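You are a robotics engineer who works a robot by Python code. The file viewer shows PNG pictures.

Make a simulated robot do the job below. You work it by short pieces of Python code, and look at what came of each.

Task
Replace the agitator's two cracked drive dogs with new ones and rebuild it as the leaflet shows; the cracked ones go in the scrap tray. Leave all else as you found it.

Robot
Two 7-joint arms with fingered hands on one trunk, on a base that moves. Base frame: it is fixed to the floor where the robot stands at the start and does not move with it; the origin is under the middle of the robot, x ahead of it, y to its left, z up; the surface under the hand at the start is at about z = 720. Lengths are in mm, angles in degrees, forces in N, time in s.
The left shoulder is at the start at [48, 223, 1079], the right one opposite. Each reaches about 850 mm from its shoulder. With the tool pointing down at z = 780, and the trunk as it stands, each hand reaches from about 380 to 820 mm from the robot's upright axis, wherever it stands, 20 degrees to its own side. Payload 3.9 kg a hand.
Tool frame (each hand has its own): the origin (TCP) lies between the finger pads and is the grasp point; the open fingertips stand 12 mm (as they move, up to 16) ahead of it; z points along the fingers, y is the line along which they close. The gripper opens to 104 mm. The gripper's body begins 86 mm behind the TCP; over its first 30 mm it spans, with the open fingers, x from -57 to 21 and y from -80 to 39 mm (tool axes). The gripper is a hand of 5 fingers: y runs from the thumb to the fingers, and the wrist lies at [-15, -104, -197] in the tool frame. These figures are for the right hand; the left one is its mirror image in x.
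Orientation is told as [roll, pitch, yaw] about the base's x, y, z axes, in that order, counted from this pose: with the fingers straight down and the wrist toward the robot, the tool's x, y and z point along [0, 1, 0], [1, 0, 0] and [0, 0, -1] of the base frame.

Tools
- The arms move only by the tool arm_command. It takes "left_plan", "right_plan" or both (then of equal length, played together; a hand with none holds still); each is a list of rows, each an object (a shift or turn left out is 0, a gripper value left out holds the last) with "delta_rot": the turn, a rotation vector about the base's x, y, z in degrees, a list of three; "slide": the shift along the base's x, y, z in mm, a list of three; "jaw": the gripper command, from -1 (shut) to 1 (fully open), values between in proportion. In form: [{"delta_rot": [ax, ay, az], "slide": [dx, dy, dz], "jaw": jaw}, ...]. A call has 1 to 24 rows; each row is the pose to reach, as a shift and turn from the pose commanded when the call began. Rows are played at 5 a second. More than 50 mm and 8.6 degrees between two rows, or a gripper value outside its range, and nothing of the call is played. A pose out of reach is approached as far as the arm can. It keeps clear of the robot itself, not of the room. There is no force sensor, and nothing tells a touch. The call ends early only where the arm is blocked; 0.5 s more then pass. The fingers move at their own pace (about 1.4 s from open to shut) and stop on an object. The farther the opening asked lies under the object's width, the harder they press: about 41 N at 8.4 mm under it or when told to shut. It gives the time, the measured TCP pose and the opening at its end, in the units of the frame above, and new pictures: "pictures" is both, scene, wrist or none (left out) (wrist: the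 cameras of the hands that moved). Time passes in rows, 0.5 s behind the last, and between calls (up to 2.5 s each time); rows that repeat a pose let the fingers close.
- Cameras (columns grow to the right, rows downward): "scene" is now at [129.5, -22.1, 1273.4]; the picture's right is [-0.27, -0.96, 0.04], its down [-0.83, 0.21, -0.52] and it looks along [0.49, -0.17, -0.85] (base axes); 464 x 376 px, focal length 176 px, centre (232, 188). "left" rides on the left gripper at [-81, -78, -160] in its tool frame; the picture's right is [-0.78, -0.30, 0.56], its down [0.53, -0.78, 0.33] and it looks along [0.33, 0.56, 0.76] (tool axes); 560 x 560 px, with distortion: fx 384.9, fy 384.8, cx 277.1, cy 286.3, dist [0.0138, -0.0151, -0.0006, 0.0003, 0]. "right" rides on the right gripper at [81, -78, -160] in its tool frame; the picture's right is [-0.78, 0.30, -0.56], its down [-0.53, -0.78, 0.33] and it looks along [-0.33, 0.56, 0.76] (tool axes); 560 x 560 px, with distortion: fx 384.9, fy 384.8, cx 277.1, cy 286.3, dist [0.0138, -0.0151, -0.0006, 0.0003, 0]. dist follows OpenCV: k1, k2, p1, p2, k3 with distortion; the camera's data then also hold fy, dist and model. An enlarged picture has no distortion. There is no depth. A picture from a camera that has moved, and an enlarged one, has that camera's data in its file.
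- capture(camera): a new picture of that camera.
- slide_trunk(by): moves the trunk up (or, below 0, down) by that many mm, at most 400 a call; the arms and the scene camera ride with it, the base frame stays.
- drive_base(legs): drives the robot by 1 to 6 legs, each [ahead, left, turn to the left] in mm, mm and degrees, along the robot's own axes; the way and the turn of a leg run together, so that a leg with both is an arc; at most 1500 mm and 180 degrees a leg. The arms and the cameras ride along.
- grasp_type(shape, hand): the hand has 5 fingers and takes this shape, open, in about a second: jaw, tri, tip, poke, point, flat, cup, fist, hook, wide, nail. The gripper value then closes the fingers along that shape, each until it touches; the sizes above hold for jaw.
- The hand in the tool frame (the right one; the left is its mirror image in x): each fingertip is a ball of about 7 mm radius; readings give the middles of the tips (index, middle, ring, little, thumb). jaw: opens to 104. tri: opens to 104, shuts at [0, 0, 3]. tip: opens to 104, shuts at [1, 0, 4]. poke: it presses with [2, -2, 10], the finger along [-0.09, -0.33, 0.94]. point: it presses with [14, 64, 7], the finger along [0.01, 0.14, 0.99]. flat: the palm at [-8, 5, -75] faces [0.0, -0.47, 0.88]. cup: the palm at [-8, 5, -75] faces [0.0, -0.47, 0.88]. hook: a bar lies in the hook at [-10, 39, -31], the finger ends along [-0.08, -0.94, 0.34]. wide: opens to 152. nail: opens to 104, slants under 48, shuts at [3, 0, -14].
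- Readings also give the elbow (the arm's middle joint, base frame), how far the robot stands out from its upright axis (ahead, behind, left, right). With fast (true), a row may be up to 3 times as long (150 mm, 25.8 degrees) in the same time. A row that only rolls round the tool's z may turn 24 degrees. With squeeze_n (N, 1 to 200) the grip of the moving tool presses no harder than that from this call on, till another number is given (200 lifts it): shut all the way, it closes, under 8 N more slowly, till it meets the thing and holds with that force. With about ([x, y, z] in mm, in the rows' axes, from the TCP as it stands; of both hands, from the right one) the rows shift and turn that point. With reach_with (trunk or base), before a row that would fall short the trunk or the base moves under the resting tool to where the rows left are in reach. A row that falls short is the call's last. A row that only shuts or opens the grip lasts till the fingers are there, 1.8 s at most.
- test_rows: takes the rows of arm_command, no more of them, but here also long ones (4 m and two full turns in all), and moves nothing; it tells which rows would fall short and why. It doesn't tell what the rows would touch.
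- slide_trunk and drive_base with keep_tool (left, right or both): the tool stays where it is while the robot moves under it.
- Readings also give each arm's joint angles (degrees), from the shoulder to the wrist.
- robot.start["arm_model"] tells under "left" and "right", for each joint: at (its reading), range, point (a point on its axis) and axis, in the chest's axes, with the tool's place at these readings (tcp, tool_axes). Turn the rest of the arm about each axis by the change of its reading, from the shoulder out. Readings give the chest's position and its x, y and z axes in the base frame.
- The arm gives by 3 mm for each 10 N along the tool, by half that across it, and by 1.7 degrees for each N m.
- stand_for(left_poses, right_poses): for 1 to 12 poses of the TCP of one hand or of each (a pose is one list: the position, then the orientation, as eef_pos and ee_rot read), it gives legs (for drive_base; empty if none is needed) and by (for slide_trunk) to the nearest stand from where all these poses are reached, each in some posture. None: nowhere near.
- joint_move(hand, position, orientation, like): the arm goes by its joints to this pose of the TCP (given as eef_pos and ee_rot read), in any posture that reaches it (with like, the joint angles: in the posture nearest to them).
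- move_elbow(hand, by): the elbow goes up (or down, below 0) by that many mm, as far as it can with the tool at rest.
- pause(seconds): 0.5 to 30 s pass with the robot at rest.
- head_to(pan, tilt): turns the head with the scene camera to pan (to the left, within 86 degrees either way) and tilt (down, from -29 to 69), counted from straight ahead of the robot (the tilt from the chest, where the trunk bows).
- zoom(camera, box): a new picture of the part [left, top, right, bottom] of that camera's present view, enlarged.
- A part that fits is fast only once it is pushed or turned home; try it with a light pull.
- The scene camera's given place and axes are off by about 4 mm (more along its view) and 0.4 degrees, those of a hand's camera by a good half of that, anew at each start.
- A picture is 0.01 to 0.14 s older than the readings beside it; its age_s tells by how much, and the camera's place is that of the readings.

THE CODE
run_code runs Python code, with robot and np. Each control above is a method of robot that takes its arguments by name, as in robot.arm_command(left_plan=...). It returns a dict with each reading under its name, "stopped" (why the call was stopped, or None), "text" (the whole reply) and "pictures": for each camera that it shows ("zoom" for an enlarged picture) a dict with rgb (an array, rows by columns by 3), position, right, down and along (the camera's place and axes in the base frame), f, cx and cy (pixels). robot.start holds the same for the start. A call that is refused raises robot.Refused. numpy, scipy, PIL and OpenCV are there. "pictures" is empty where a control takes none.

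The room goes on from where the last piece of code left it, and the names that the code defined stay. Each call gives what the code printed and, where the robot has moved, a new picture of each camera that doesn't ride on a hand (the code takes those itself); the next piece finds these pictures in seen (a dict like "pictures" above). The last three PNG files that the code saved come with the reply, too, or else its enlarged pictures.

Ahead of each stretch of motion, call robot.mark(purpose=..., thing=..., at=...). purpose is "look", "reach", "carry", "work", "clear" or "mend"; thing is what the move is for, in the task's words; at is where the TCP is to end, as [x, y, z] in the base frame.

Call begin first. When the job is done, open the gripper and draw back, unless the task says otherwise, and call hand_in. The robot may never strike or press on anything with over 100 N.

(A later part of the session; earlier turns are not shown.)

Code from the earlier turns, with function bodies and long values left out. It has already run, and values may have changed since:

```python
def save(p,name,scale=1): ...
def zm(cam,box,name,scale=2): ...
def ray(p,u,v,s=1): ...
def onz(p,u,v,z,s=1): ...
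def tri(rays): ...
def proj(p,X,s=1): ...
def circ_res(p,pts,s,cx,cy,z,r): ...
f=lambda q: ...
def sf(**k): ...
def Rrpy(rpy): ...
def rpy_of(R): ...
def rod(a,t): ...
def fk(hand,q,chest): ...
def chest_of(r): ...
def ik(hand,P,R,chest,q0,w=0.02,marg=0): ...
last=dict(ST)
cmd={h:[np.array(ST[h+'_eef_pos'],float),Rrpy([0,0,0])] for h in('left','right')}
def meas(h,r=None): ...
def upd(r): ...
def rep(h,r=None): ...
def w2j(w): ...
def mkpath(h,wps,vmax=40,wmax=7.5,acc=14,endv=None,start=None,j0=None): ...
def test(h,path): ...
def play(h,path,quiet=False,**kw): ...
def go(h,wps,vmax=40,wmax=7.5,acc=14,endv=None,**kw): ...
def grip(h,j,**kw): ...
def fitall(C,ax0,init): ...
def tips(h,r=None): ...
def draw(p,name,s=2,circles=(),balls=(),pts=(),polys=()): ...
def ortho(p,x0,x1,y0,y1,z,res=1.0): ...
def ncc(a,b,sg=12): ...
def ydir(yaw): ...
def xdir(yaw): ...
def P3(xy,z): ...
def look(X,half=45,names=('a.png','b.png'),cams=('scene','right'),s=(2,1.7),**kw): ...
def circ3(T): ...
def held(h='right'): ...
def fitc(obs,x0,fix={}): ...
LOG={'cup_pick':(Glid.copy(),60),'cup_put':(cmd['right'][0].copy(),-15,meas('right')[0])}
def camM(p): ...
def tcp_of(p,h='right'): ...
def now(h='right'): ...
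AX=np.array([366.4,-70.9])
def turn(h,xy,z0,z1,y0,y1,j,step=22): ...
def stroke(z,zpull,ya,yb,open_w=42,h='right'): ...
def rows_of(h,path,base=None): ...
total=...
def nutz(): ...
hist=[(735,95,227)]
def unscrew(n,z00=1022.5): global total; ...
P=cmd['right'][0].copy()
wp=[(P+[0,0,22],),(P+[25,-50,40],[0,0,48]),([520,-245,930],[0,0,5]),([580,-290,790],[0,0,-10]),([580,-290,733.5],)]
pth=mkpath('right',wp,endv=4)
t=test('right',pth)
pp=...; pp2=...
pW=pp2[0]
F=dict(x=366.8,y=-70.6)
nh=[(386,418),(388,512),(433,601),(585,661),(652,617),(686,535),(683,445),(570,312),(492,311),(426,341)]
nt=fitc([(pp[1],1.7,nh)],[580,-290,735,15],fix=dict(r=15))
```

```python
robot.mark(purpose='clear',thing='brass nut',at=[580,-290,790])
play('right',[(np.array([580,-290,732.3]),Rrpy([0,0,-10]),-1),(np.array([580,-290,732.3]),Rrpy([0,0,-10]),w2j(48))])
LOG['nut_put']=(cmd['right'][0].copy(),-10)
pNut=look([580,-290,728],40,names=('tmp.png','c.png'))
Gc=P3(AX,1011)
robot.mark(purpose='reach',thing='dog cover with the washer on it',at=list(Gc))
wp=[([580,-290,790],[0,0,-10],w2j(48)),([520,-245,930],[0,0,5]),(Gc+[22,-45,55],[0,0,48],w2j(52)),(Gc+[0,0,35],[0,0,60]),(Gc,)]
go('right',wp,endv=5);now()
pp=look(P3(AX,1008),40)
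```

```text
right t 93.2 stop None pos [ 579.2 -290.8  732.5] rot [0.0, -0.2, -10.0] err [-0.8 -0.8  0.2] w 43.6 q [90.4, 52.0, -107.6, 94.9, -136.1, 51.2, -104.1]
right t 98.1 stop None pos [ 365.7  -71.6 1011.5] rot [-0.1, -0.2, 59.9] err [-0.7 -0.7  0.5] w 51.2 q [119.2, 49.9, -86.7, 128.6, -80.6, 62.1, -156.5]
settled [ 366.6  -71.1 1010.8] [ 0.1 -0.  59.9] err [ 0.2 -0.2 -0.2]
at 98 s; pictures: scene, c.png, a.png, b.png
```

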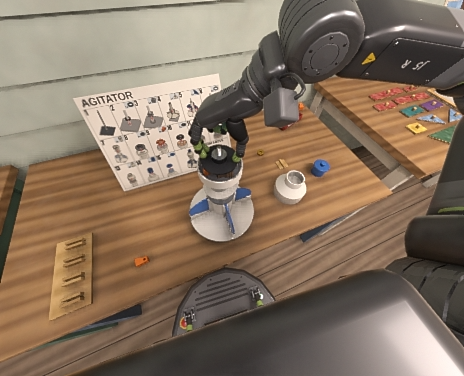

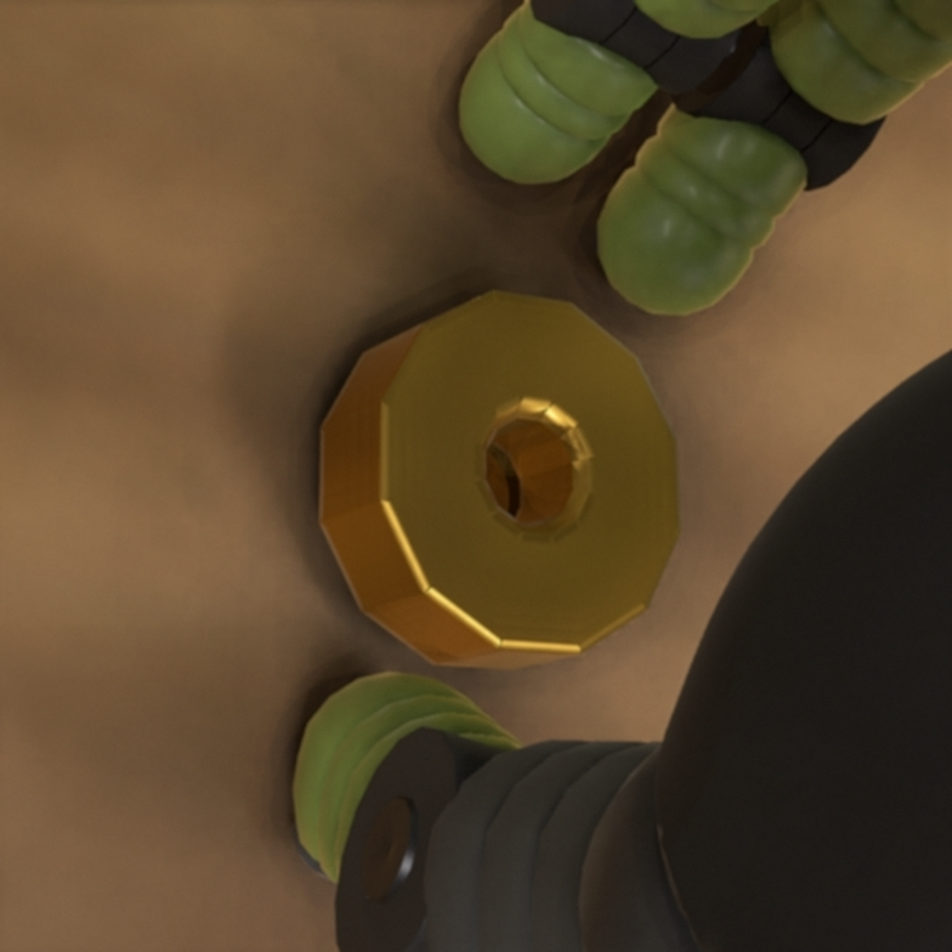

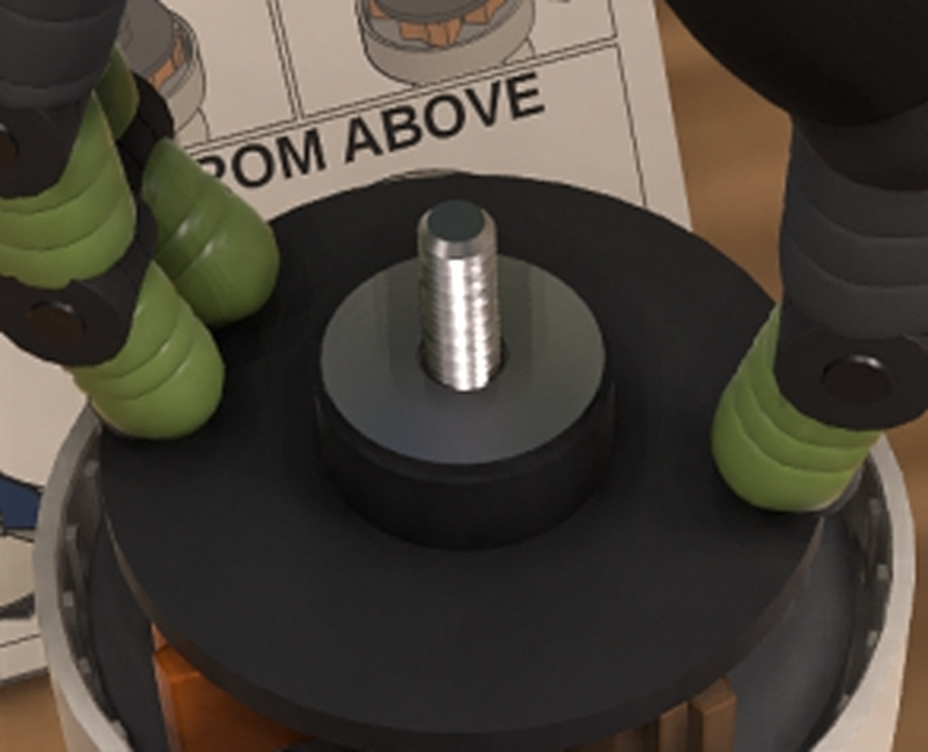

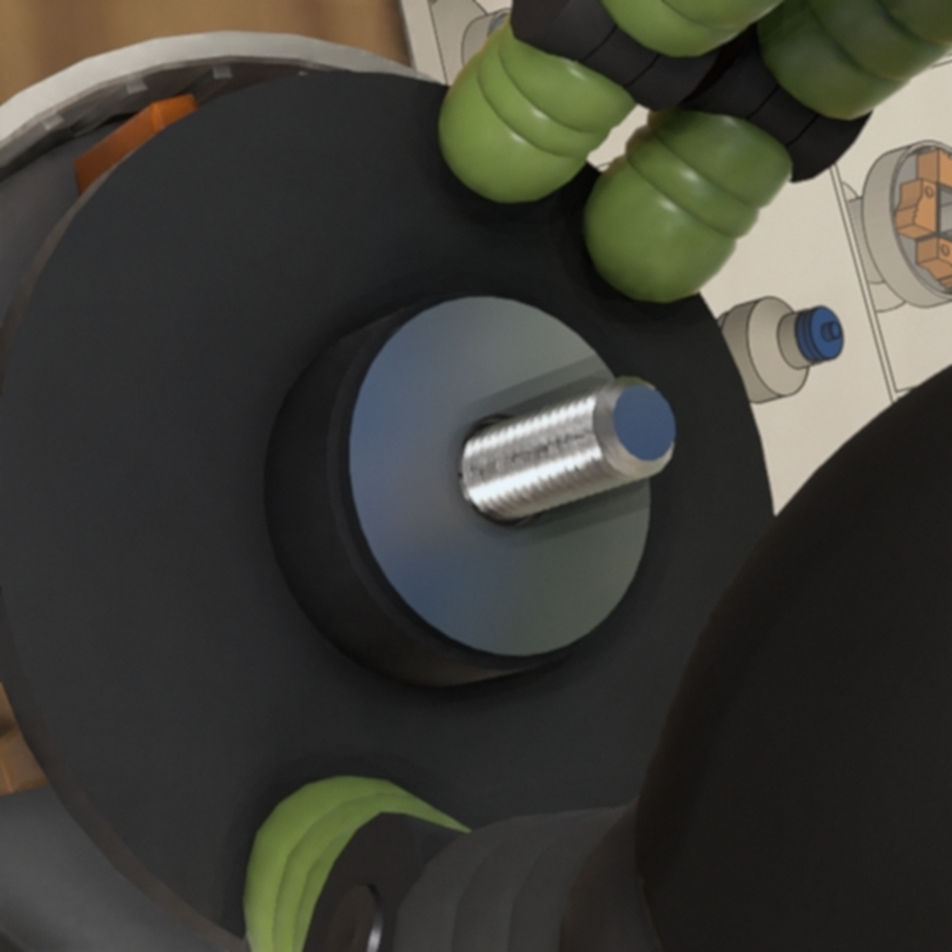

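```python
def intool(X,p,h='right'):
    P,R=tcp_of(p,h);return R.T@(np.array(X[:3])-P)
nh=[(382,404),(383,502),(426,590),(500,647),(580,652),(646,607),(680,528),(678,440),(638,358),(572,303),(494,290),(424,325)]
nt=fitc([(pNut[1],1.7,nh)],[580,-290,735,15],fix=dict(r=15));print('nut in tool',intool(nt,pNut[1]));NUT_T=intool(nt,pNut[1])
nb=fitc([(pNut[1],1.7,[(320,428),(320,522),(361,610),(434,664),(362,352)])],[580,-290,725,15],fix=dict(r=15,x=nt[0],y=nt[1]))
wh=[(349,450),(365,535),(420,615),(510,656),(590,636),(640,570),(651,510),(605,365),(545,312),(475,296),(405,322),(362,385)]
wt=fitc([(pp[1],1.7,wh)],[366,-71,1011,15],fix=dict(r=15));print('washer in tool',intool(wt,pp[1]))
wt=fitc([(pp[1],1.7,wh),(pp[0],2,[(320,358),(340,412),(400,455),(465,465),(535,450),(590,405),(606,355),(585,297),(530,262),(390,267),(340,303)])],[366,-71,1011,15]);print('washer in tool',intool(wt,pp[1]))
st=fitc([(pp[1],1.7,[(640,385),(666,398),(675,428),(666,455),(648,462),(622,447),(612,420),(620,395)]),(pp[0],2,[(427,221),(438,205),(457,201),(477,207),(487,222),(476,237),(457,242),(437,237)])],[366,-71,1030,3]);print('stud in tool',intool(st,pp[1]))
LOG['c_pick']=(cmd['right'][0].copy(),60);pCov=pp
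grip('right',-1,squeeze_n=12);held()
robot.mark(purpose='carry',thing='dog cover with the washer on it',at=[490,-225,740])
go('right',[(Gc+[0,0,12],)],acc=3);held();now()
pp=look(P3(AX,1008),50)
```

```text
[ 579.9 -291.4  735.2   15. ] rms 0.05
nut in tool [-0.8 -1.1 -2.9]
[ 579.9 -291.4  724.9   15. ] rms 0.06
[ 367.5  -71.2 1011.    15. ] rms 0.1
washer in tool [-0.8  0.3 -0.2]
[ 368.2  -71.1 1009.5   15.2] rms 0.25
washer in tool [-1.4  0.8  1.3]
[ 368.2  -71.  1029.1    3. ] rms 0.18
stud in tool [ -1.3   0.9 -18.3]
right t 100.1 stop None pos [ 365.3  -69.1 1011.3] rot [-0.1, -0.2, 59.9] err [-1.1  1.8  0.3] w 22.1 q [119.2, 49.8, -86.6, 128.7, -80.6, 62.1, -156.3]
held: tool [-1.   0.6] r 13.1 z [4.5 5.4 3.1] base [ 366.5  -69.1 1007. ]
right t 101.4 stop None pos [ 365.8  -69.  1022.9] rot [-0.2, -0.1, 59.9] err [-0.6  1.9 -0.1] w 19.8 q [122.4, 49.3, -87.0, 127.3, -77.6, 62.6, -157.2]
held: tool [-1.7  2.9] r 7.6 z [2.8 4.1 1. ] base [ 368.8  -67.3 1020.3]
settled [ 367.4  -70.6 1023. ] [-0.2  0.1 60. ] err [1.  0.3 0. ]
at 101 s; pictures: scene, a.png, b.png
```

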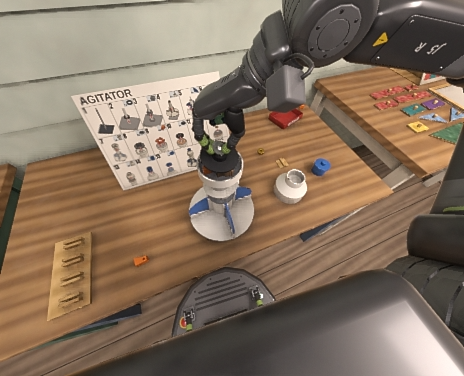

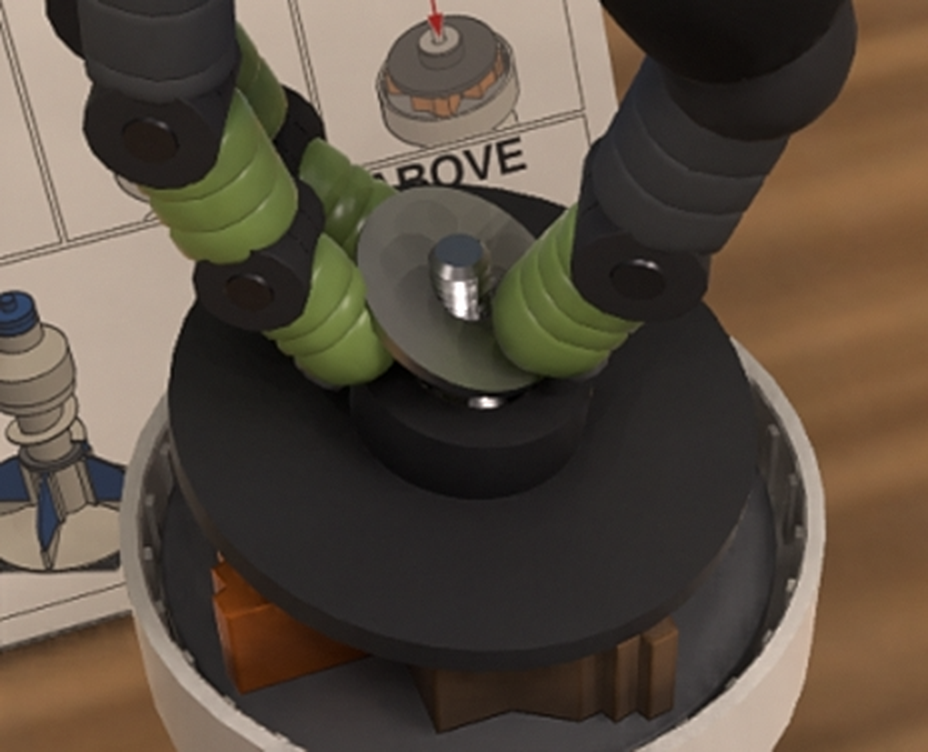

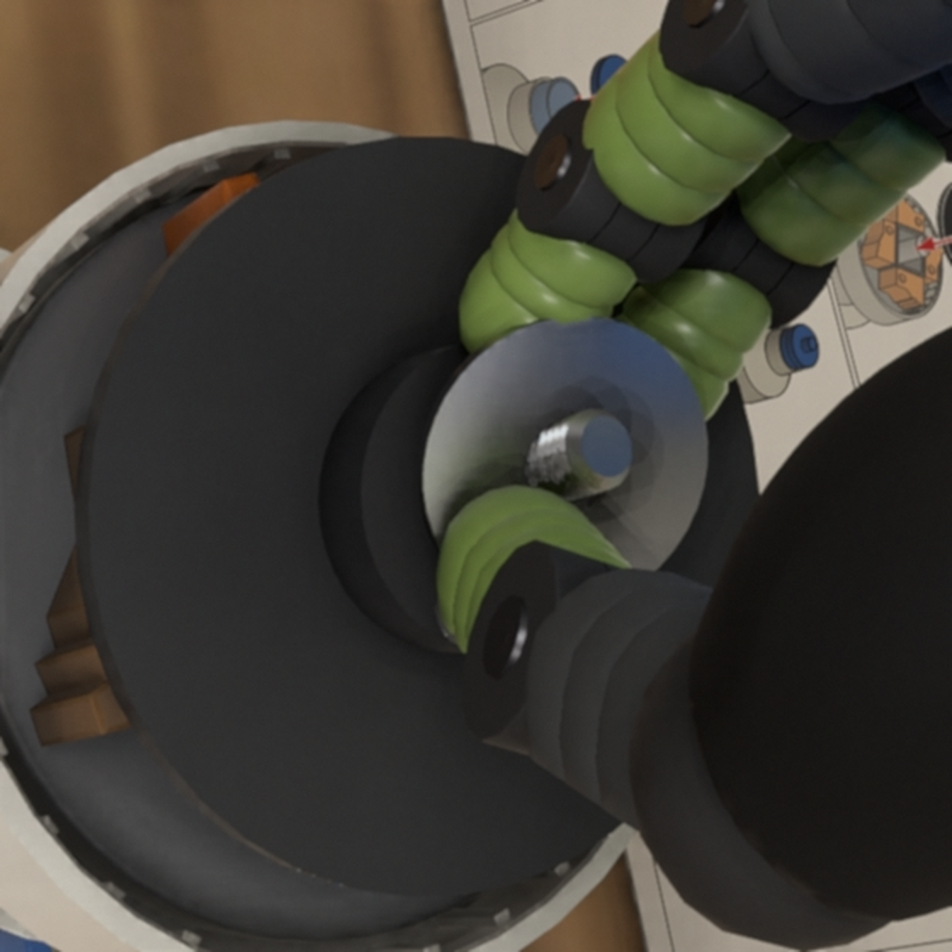

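```python
F=dict(x=366.8,y=-70.6)
def sfit(p,s,d):
    for n,pts,i in d: print(n,end=' ');fitc([(p,s,pts)],[0,0,*i],fix=F)
sfit(pCov[0],2,[('stud',[(427,221),(438,205),(457,201),(477,207),(487,222),(476,237),(457,242),(437,237)],(1030,3)),('bossbot',[(330,470),(380,525),(465,549),(550,528),(603,470)],(998,16)),('coverfar',[(290,212),(380,180),(520,177),(640,208),(740,270)],(998,40)),('covfront',[(150,600),(250,690),(450,735),(620,710),(750,630)],(998,40))])
sfit(pp[0],2,[('stud',[(434,250),(443,238),(458,234),(474,239),(482,250),(474,263),(458,267),(442,263)],(1030,3)),('bossbot',[(360,440),(405,480),(472,498),(540,480),(580,440)],(998,16)),('coverL',[(168,400),(190,300),(765,400),(740,330)],(998,40)),('covfront',[(200,510),(300,605),(470,648),(620,620),(725,530)],(998,40))])
pq=look(P3(AX,1000),30,names=('a.png','b.png'))
```

```text
stud [ 366.8  -70.6 1030.5    2.9] rms 0.17
bossbot [366.8 -70.6 997.7  15.4] rms 0.32
coverfar [366.8 -70.6 998.   39.6] rms 0.29
covfront [366.8 -70.6 996.6  39.6] rms 0.27
stud [ 366.8  -70.6 1030.6    2.9] rms 0.09
bossbot [ 366.8  -70.6 1001.8   15.9] rms 0.75
coverL [ 366.8  -70.6 1005.8   39.7] rms 0.68
covfront [366.8 -70.6 999.   38.7] rms 0.8
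at 101 s; pictures: a.png, b.png
```

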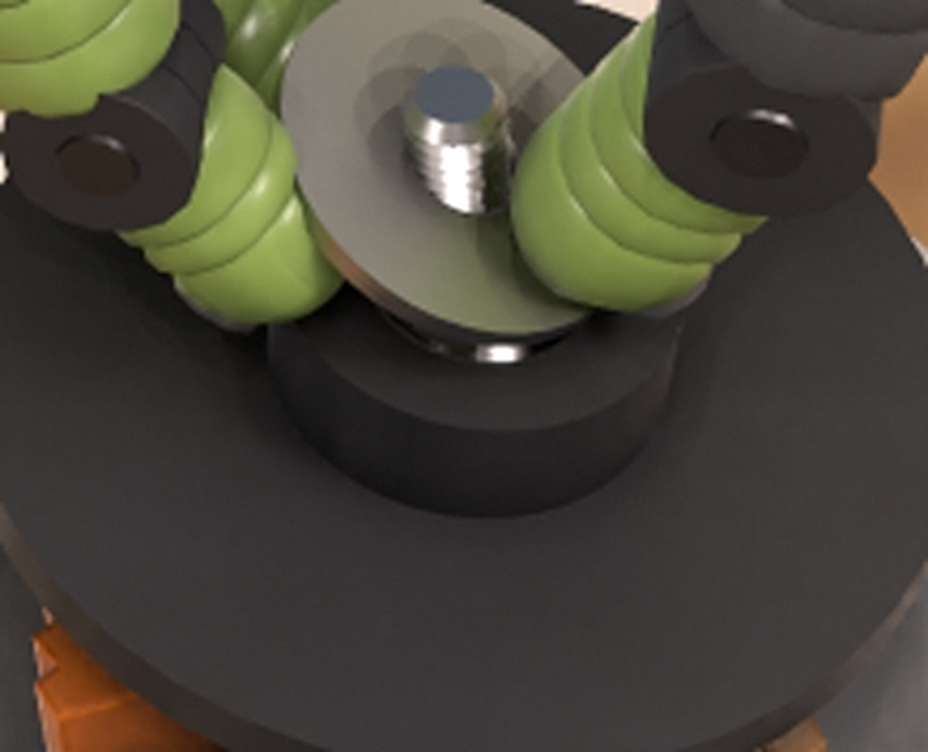

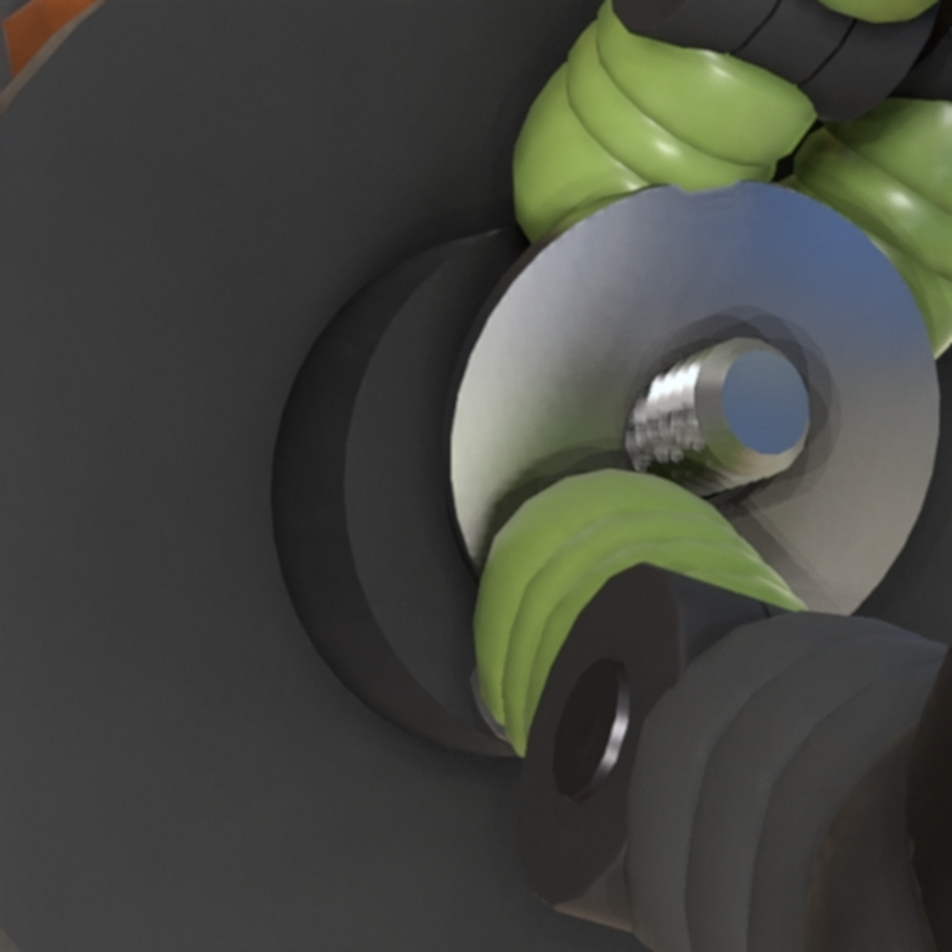

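```python
robot.mark(purpose='mend',thing='dog cover with the washer on it',at=list(Gc+[0,0,8]))
play('right',[(Gc+[0,0,11],Rrpy([0,0,60]),w2j(30)),(Gc+[0,0,9],Rrpy([0,0,60]),w2j(55)),(Gc+[0,0,7],Rrpy([0,0,60]),w2j(80)),(Gc+[0,0,6],Rrpy([0,0,60]),w2j(98)),(Gc+[0,0,6],Rrpy([0,0,60]),w2j(98))]);now()
print(last['right_fingertips'])
pp=look(P3(AX,1000),55)
```

```text
right t 103.6 stop None pos [ 367.1  -70.5 1018.2] rot [-0.1, -0.1, 59.9] err [0.7 0.4 1.2] w 96.9 q [121.7, 49.5, -87.3, 127.8, -78.5, 62.1, -157.0]
settled [ 367.8  -71.4 1017.4] [ 0.1 -0.  59.9] err [ 1.4 -0.5  0.4]
[[8.7, 54.4, 4.1], [-8.9, 54.2, 3.9], [-25.1, -7.2, -55.1], [-37.2, -8.1, -62.1], [-0.1, -57.2, 2.0]]
at 104 s; pictures: scene, a.png, b.png
```

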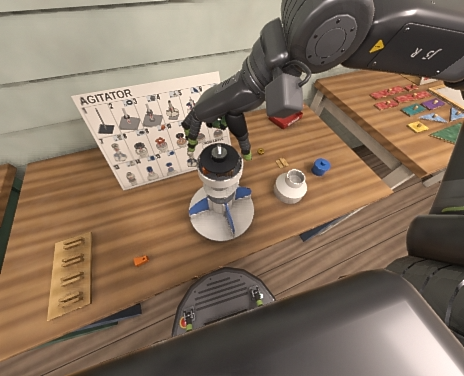

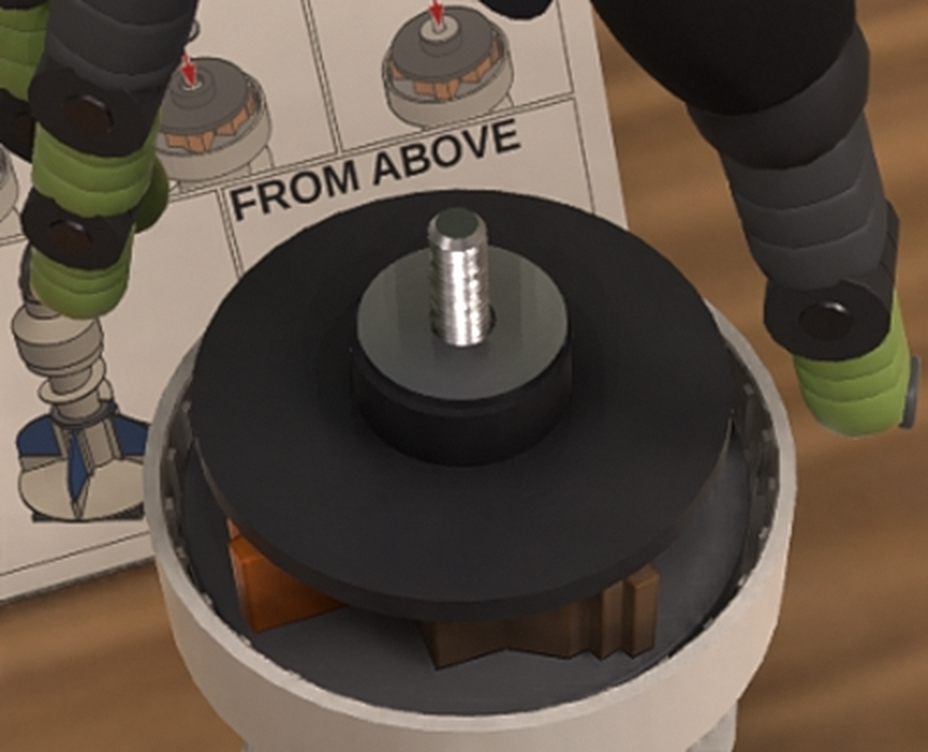

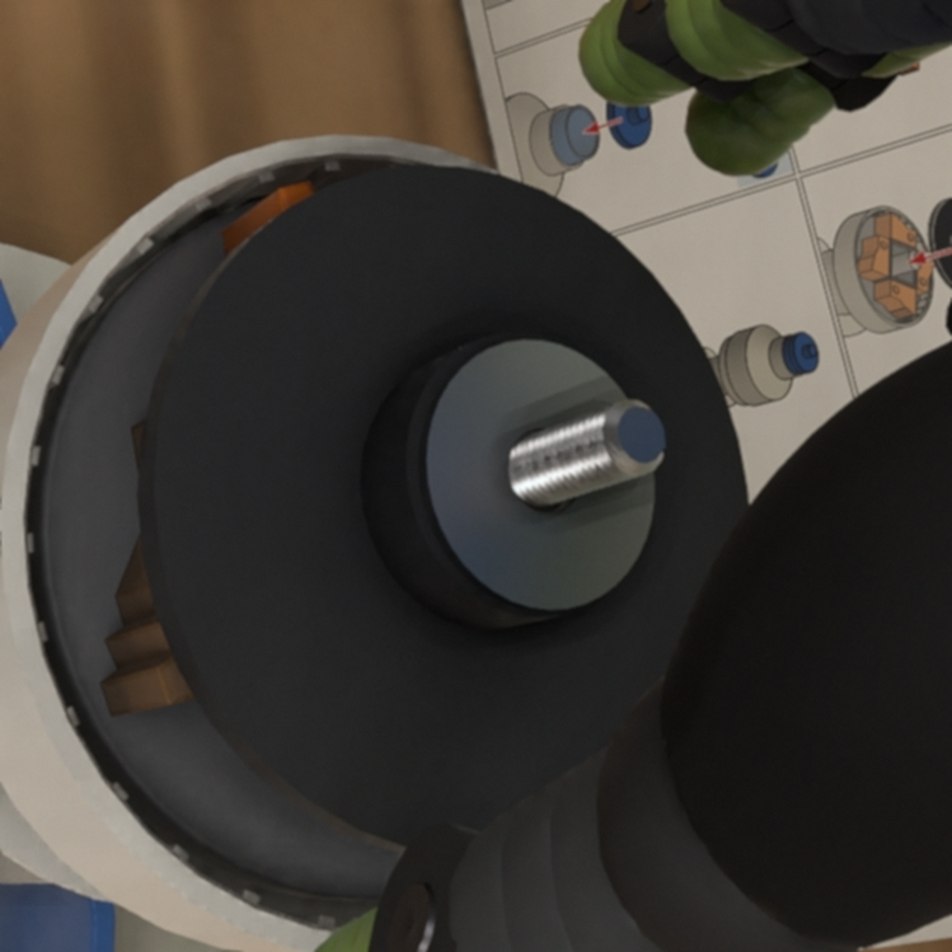

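```python
AX=np.array([367.4,-70.7])
Gc=P3(AX,998.2)
robot.mark(purpose='reach',thing='dog cover with the washer on it',at=list(Gc))
go('right',[(Gc,[0,0,60],w2j(96))],acc=5,quiet=True)
grip('right',-1,squeeze_n=10);held();now()
print(last['right_fingertips'])
pp=look(P3(AX,1000),55)
```

```text
right t 106.4 stop None pos [366.3 -68.9 996.8] rot [-0.1, -0.1, 59.9] err [-1.1  1.8 -1.4] w 80.1 q [119.5, 49.7, -88.7, 129.4, -82.1, 60.4, -155.8]
held: tool [-1.7 -2. ] r 39.3 z [3.3 3.3 3.3] base [366.8 -71.5 993.5]
settled [368.5 -69.7 997.6] [ 0.  -0.  59.8] err [ 1.1  1.  -0.6]
[[8.1, 43.3, 3.3], [-8.9, 43.8, 3.3], [-25.1, -7.2, -55.1], [-37.2, -8.1, -62.1], [0.2, -48.3, 3.3]]
at 106 s; pictures: scene, a.png, b.png
```

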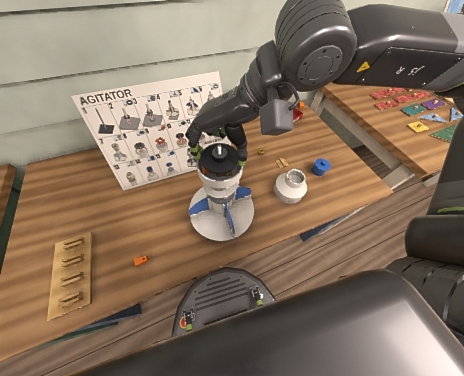

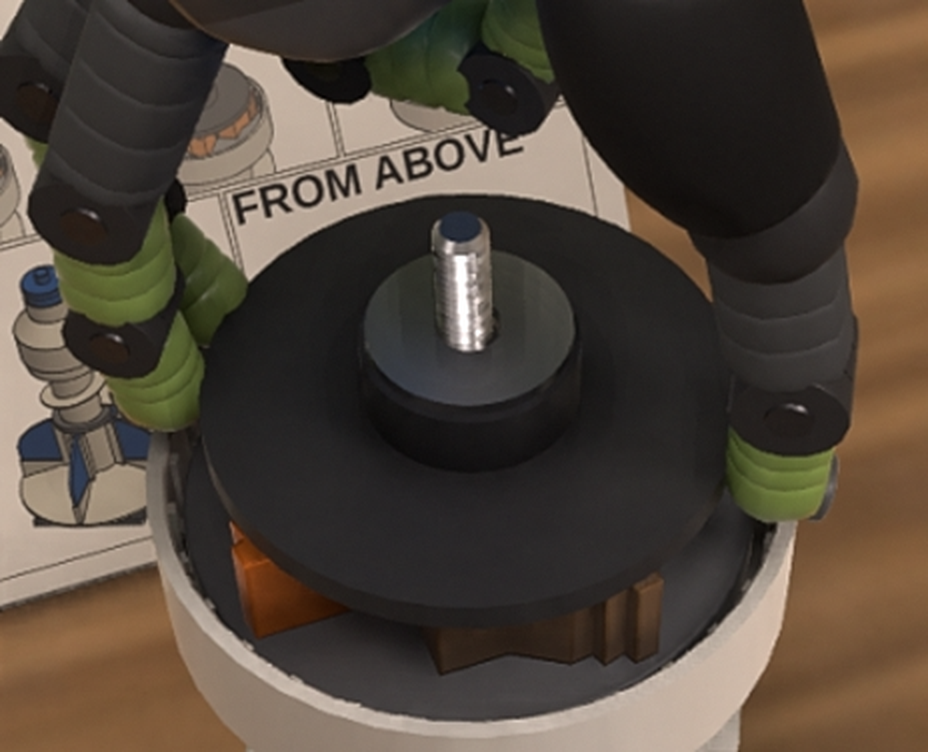

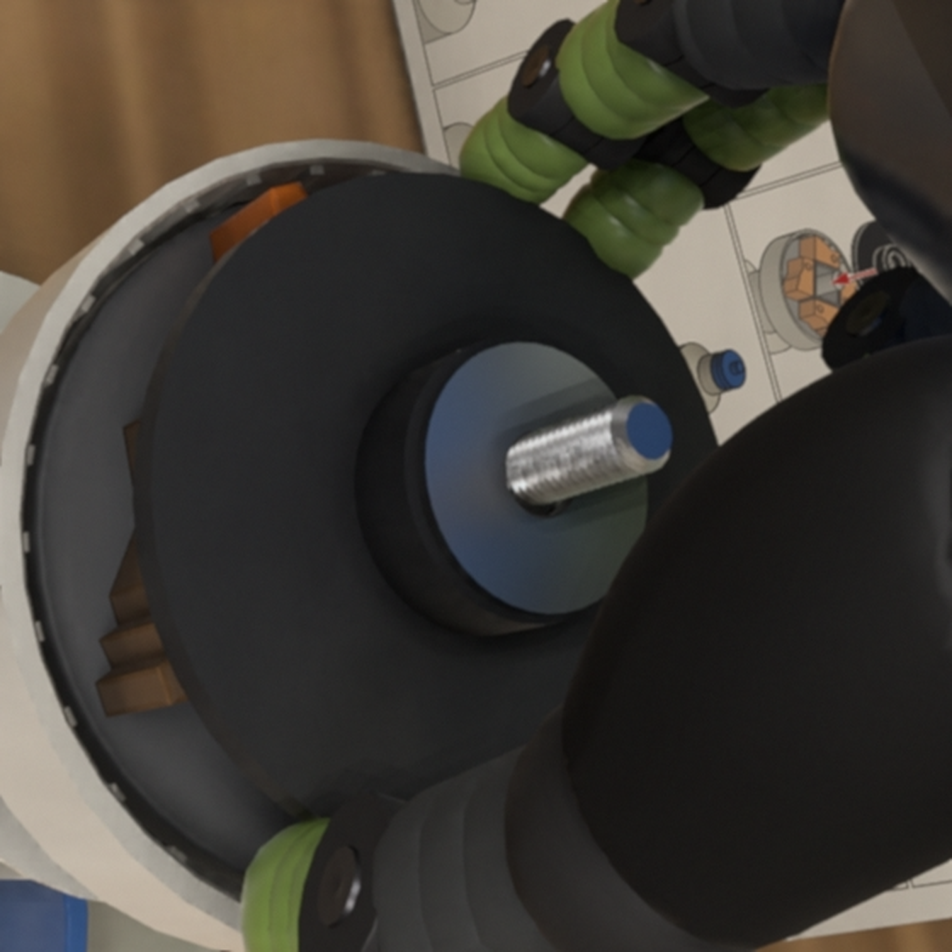

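```python
robot.mark(purpose='carry',thing='dog cover with the washer on it',at=[490,-225,740])
R60=Rrpy([0,0,60])
play('right',[(Gc+[0,0,dz],R60,-1) for dz in (0,0.5,2,4.5,7.5,11,14)]);held();now()
print(last['right_fingertips'])
pp=look(P3(AX,1005),55)
```

```text
right t 108.2 stop None pos [ 367.9  -69.9 1012.6] rot [-0.1, -0.2, 59.9] err [0.5 0.8 0.4] w 72.9 q [120.6, 49.4, -87.1, 127.8, -79.5, 62.0, -156.9]
held: tool [ 1.3 -1.2] r 37.2 z [3.8 2.5 2.5] base [ 366.2  -70.3 1009.7]
settled [ 369.5  -70.3 1012.8] [ 0.1 -0.  59.8] err [2.1 0.4 0.6]
[[9.9, 42.2, 3.8], [-9.2, 41.8, 2.5], [-25.2, -5.1, -64.9], [-37.3, -6.4, -70.4], [-1.2, -45.3, 2.5]]
at 108 s; pictures: scene, a.png, b.png
```

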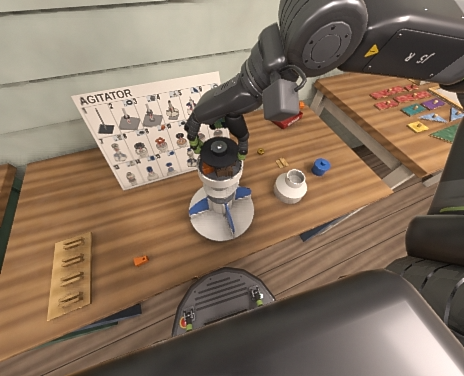

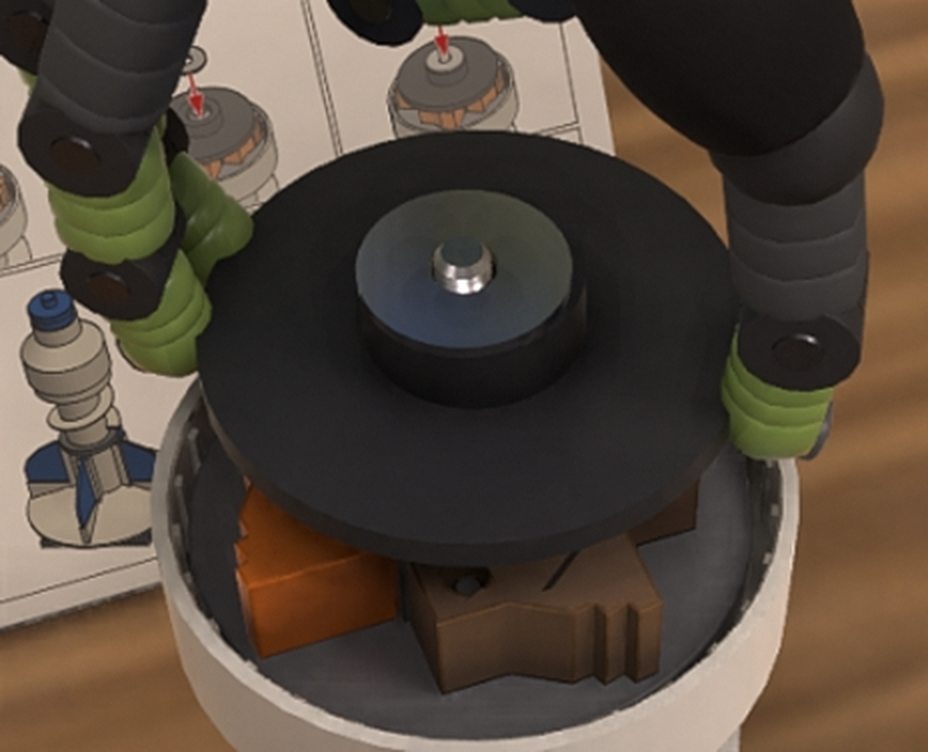

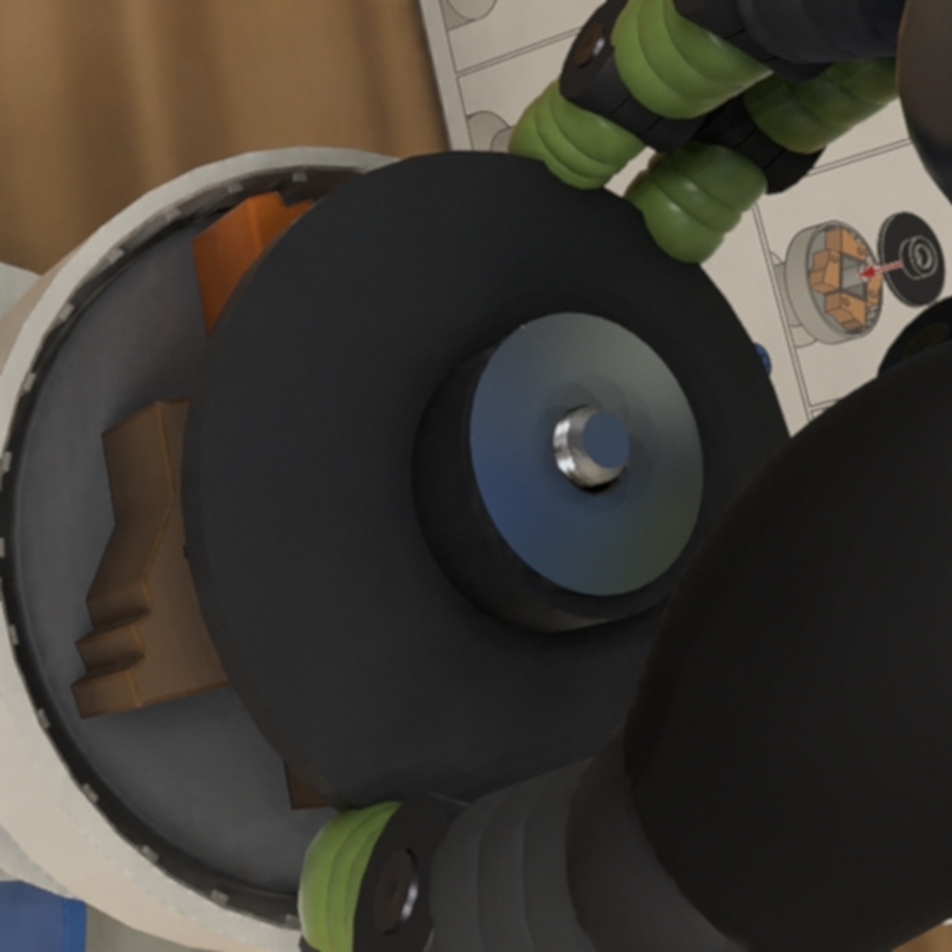

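```python
pCov2=pp
pH=look([385,-325,780],75,cams=('scene',),s=(2.4,))[0]
ch=[(310,207),(370,170),(460,151),(550,165),(790,430),(740,310),(700,262)]
ct=fitc([(pp[1],1.7,ch+[(203,470),(215,580),(255,690),(320,770)])],[367,-71,1012,40],fix=dict(r=40));print('cover in tool',intool(ct,pp[1]))
wt=fitc([(pp[1],1.7,[(470,440),(482,505),(530,570),(605,596),(670,570),(702,490),(690,410),(640,338),(570,313),(510,335),(478,385)])],[367,-71,1025,15],fix=dict(r=15));print('washer in tool',intool(wt,pp[1]))
```

```text
[ 370.1  -73.4 1013.2   40. ] rms 0.27
cover in tool [-2.1 -2.4 -0.4]
[ 367.8  -72.2 1027.3   15. ] rms 0.11
washer in tool [  0.5  -2.4 -14.5]
at 108 s; pictures: a.png
```

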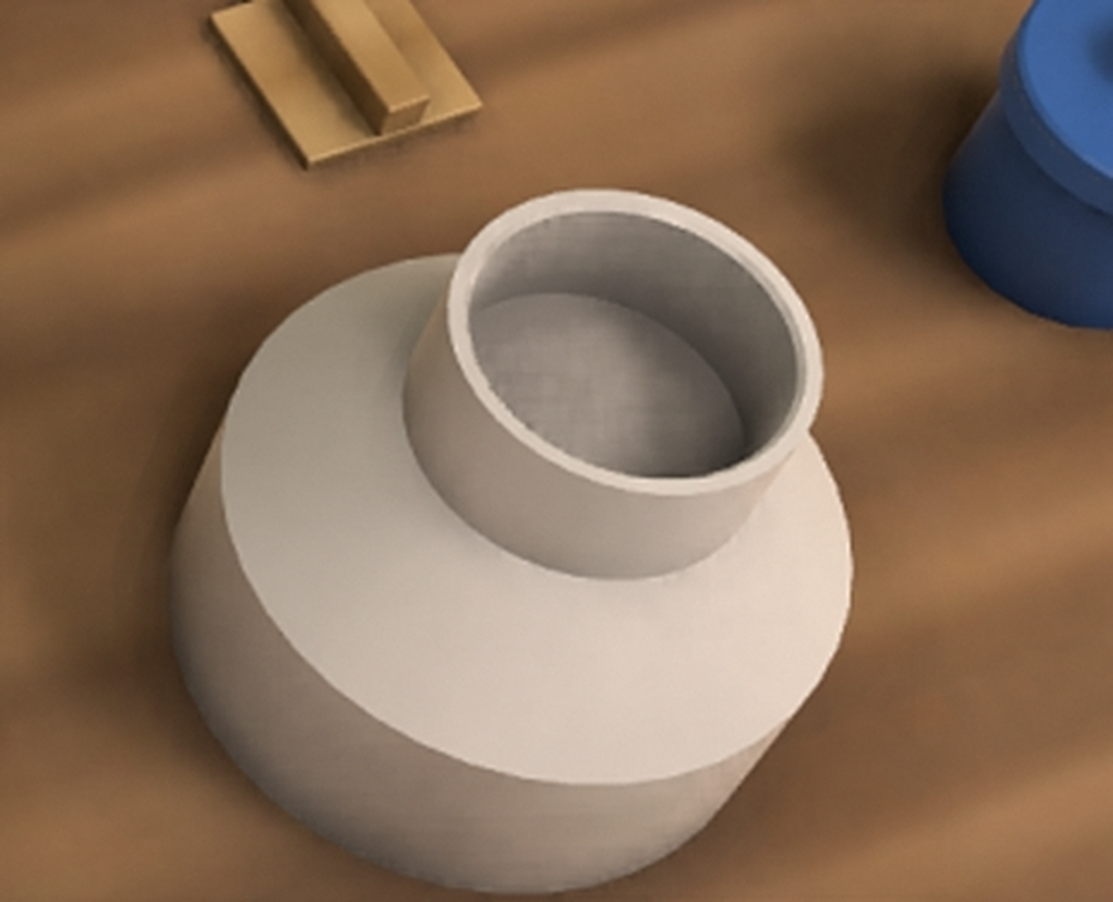

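```python
nk=[(447,310),(470,390),(540,455),(620,490),(690,494),(760,472),(808,425),(823,370),(800,295),(730,228),(660,196),(590,189),(510,210),(465,252)]
a=fitc([(pH,2.4,nk)],[385,-325,810,29.5],fix=dict(z=810))
b=fitc([(pH,2.4,[(168,590),(190,700),(280,805),(400,872),(520,892),(620,872),(700,825)])],[385,-325,721,53.5],fix=dict(z=721))
P=cmd['right'][0].copy()
Pc=np.array([385.5,-323.2,822])
wp=[(P+[0,0,38],),(P+[5,-50,58],[0,0,52]),([385,-230,1030],[0,0,25]),([385.5,-323.2,880],[0,0,0]),(Pc,)]
pth=mkpath('right',wp,vmax=34,acc=6,endv=4);print(len(pth));t=test('right',pth)
if 'every row' in t['text']:
    robot.mark(purpose='carry',thing='dog cover with the washer on it',at=[385.5,-323.2,815])
    play('right',pth);held();now()
    pp=look([385,-325,805],65,names=('b.png','c.png'))
    pp2=look(P3(AX,995),50,cams=('scene',),s=(2.4,))
```

```text
[ 386.5 -328.3  810.    29.8] rms 0.29
[ 385.3 -327.3  721.    53. ] rms 0.3
21
every row is in reach
right fingertips at the last pose, as now bent (base frame): [[427.0, -313.0, 818.0], [427.0, -331.0, 819.0], [380.0, -347.0, 887.0], [379.0, -359.0, 892.0], [339.0, -323.0, 819.0]]
right t 112.8 stop None pos [ 385.2 -322.4  820.9] rot [0.1, 0.1, -0.2] err [-0.3  0.8 -1.1] w 74.3 q [96.0, 88.5, -104.5, 137.2, -134.4, 58.2, -117.7]
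held: tool [-0.7 -1.7] r 37.1 z [3.6 3.6 1.8] base [ 383.4 -323.1  817.9]
settled [ 385.8 -323.3  820.2] [ 0.3  0.1 -0.1] err [ 0.3 -0.1 -1.8]
at 113 s; pictures: scene, b.png, c.png, a.png
```

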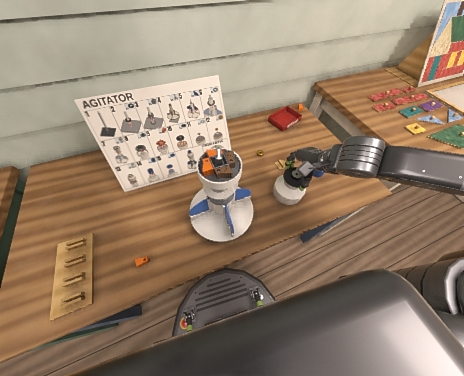

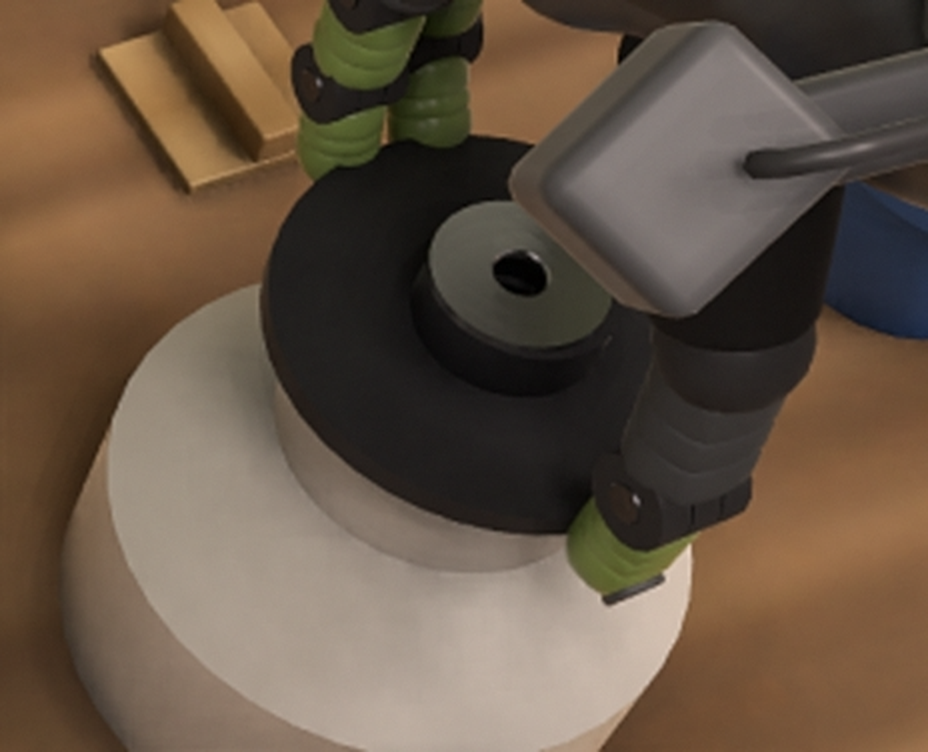

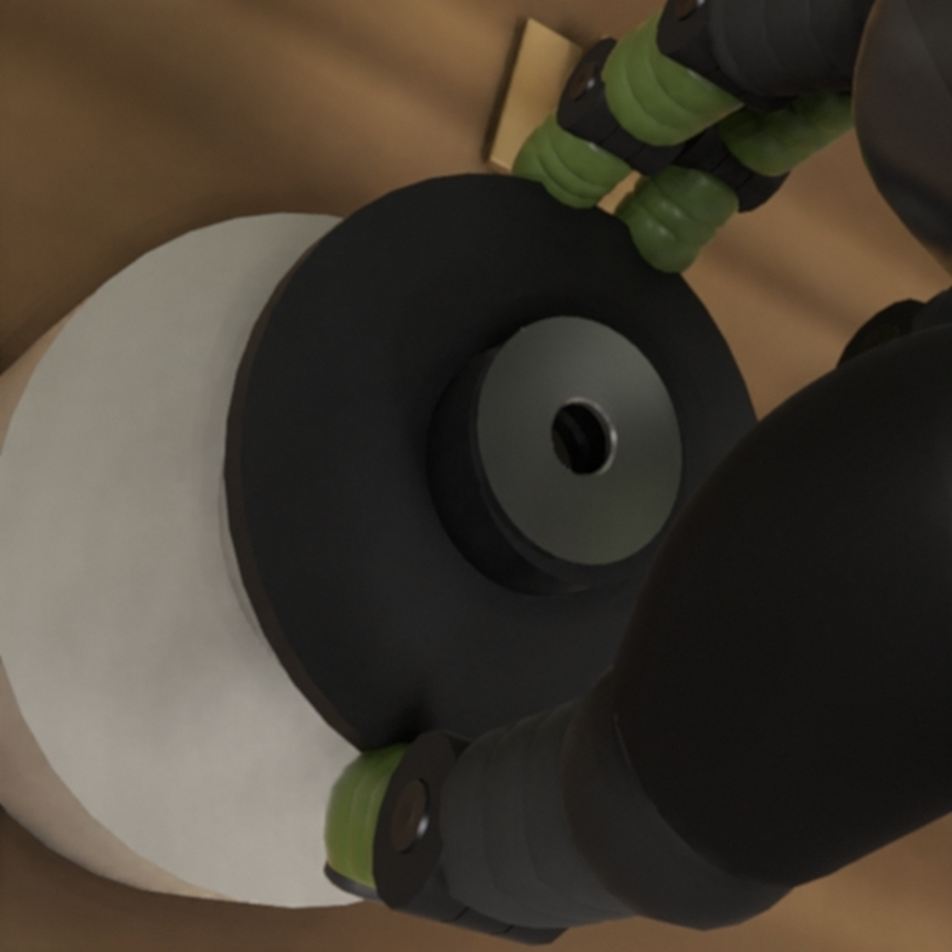

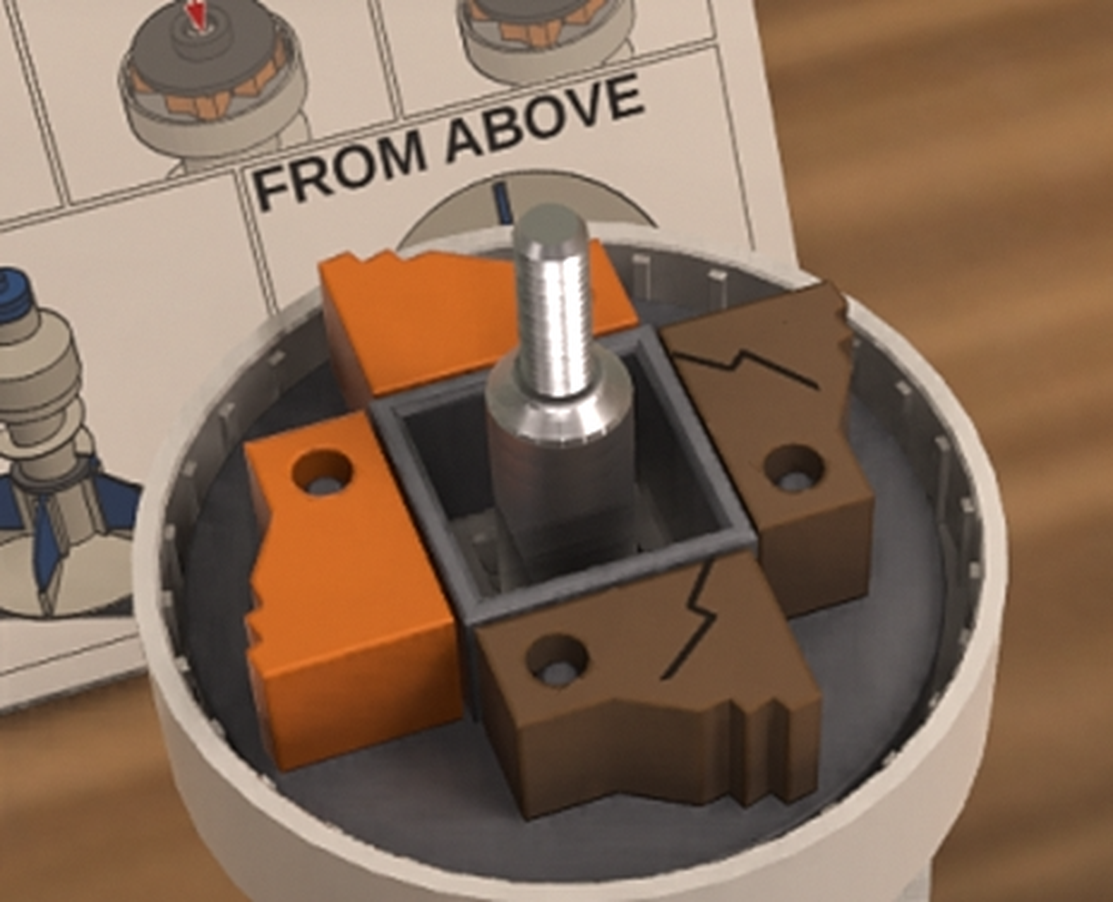

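```python
pDog=pp2[0]
sh=fitc([(pp[1],1.7,[(340,217),(275,212),(170,240),(90,298),(30,380),(2,460),(2,655),(50,765),(120,845),(200,890),(295,908),(355,903)])],[385,-325,760,53],fix=dict(r=53.5));print('shoulder in tool',intool(sh,pp[1]))
ct=fitc([(pp[1],1.7,[(345,217),(400,188),(475,173),(520,178),(610,212),(690,285),(755,415),(243,470),(255,580),(295,670),(350,738)])],[385,-325,820,40],fix=dict(r=40));print('cover in tool',intool(ct,pp[1]))
cb=fitc([(pp[1],1.7,[(224,460),(233,550),(265,640),(310,705),(355,745),(235,380)])],[385,-325,816,40],fix=dict(r=40,x=ct[0],y=ct[1]))
wt=fitc([(pp[1],1.7,[(478,425),(490,485),(535,543),(595,565),(650,542),(681,470),(668,395),(625,338),(567,316),(515,335),(487,375)])],[385,-325,834,15],fix=dict(r=15));print('washer in tool',intool(wt,pp[1]))
```

```text
[ 384.1 -326.   761.1   53.5] rms 0.2
shoulder in tool [-3.1 -1.6 59.2]
[ 382.6 -324.8  821.2   40. ] rms 0.29
cover in tool [-1.5 -3.2 -1. ]
[ 382.6 -324.8  817.9   40. ] rms 0.27
[ 383.9 -323.4  833.5   15. ] rms 0.06
washer in tool [ -0.1  -1.9 -13.3]
at 113 s; pictures: none, as the robot has not moved
```

```python
Pc=np.array([386.7,-324.2,816.6]);R00=Rrpy([0,0,0])
P=cmd['right'][0]
play('right',[(P+(Pc-P)*f,R00,-1) for f in (0.4,0.75,1)],quiet=True);now()
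robot.mark(purpose='clear',thing='dog cover with the washer on it',at=[386.7,-324.2,870])
grip('right',w2j(98));now()
LOG['c_put']=(Pc.copy(),0)
pp=look([385,-325,812],65,names=('b.png','c.png'))
pDog=look(P3(AX,992),42,cams=('scene',),s=(2.6,))[0]
```

```text
settled [ 387.2 -324.3  816.8] [ 0.2  0.1 -0.1] err [ 0.5 -0.1  0.2]
right t 115.5 stop None pos [ 386.3 -322.5  816.5] rot [0.1, 0.1, -0.2] err [-0.4  1.7 -0.1] w 96.9 q [95.4, 88.2, -104.8, 136.8, -135.3, 57.7, -117.1]
settled [ 387.2 -323.9  816.5] [ 0.2  0.1 -0.1] err [ 0.5  0.3 -0.1]
at 115 s; pictures: scene, b.png, c.png, a.png
```

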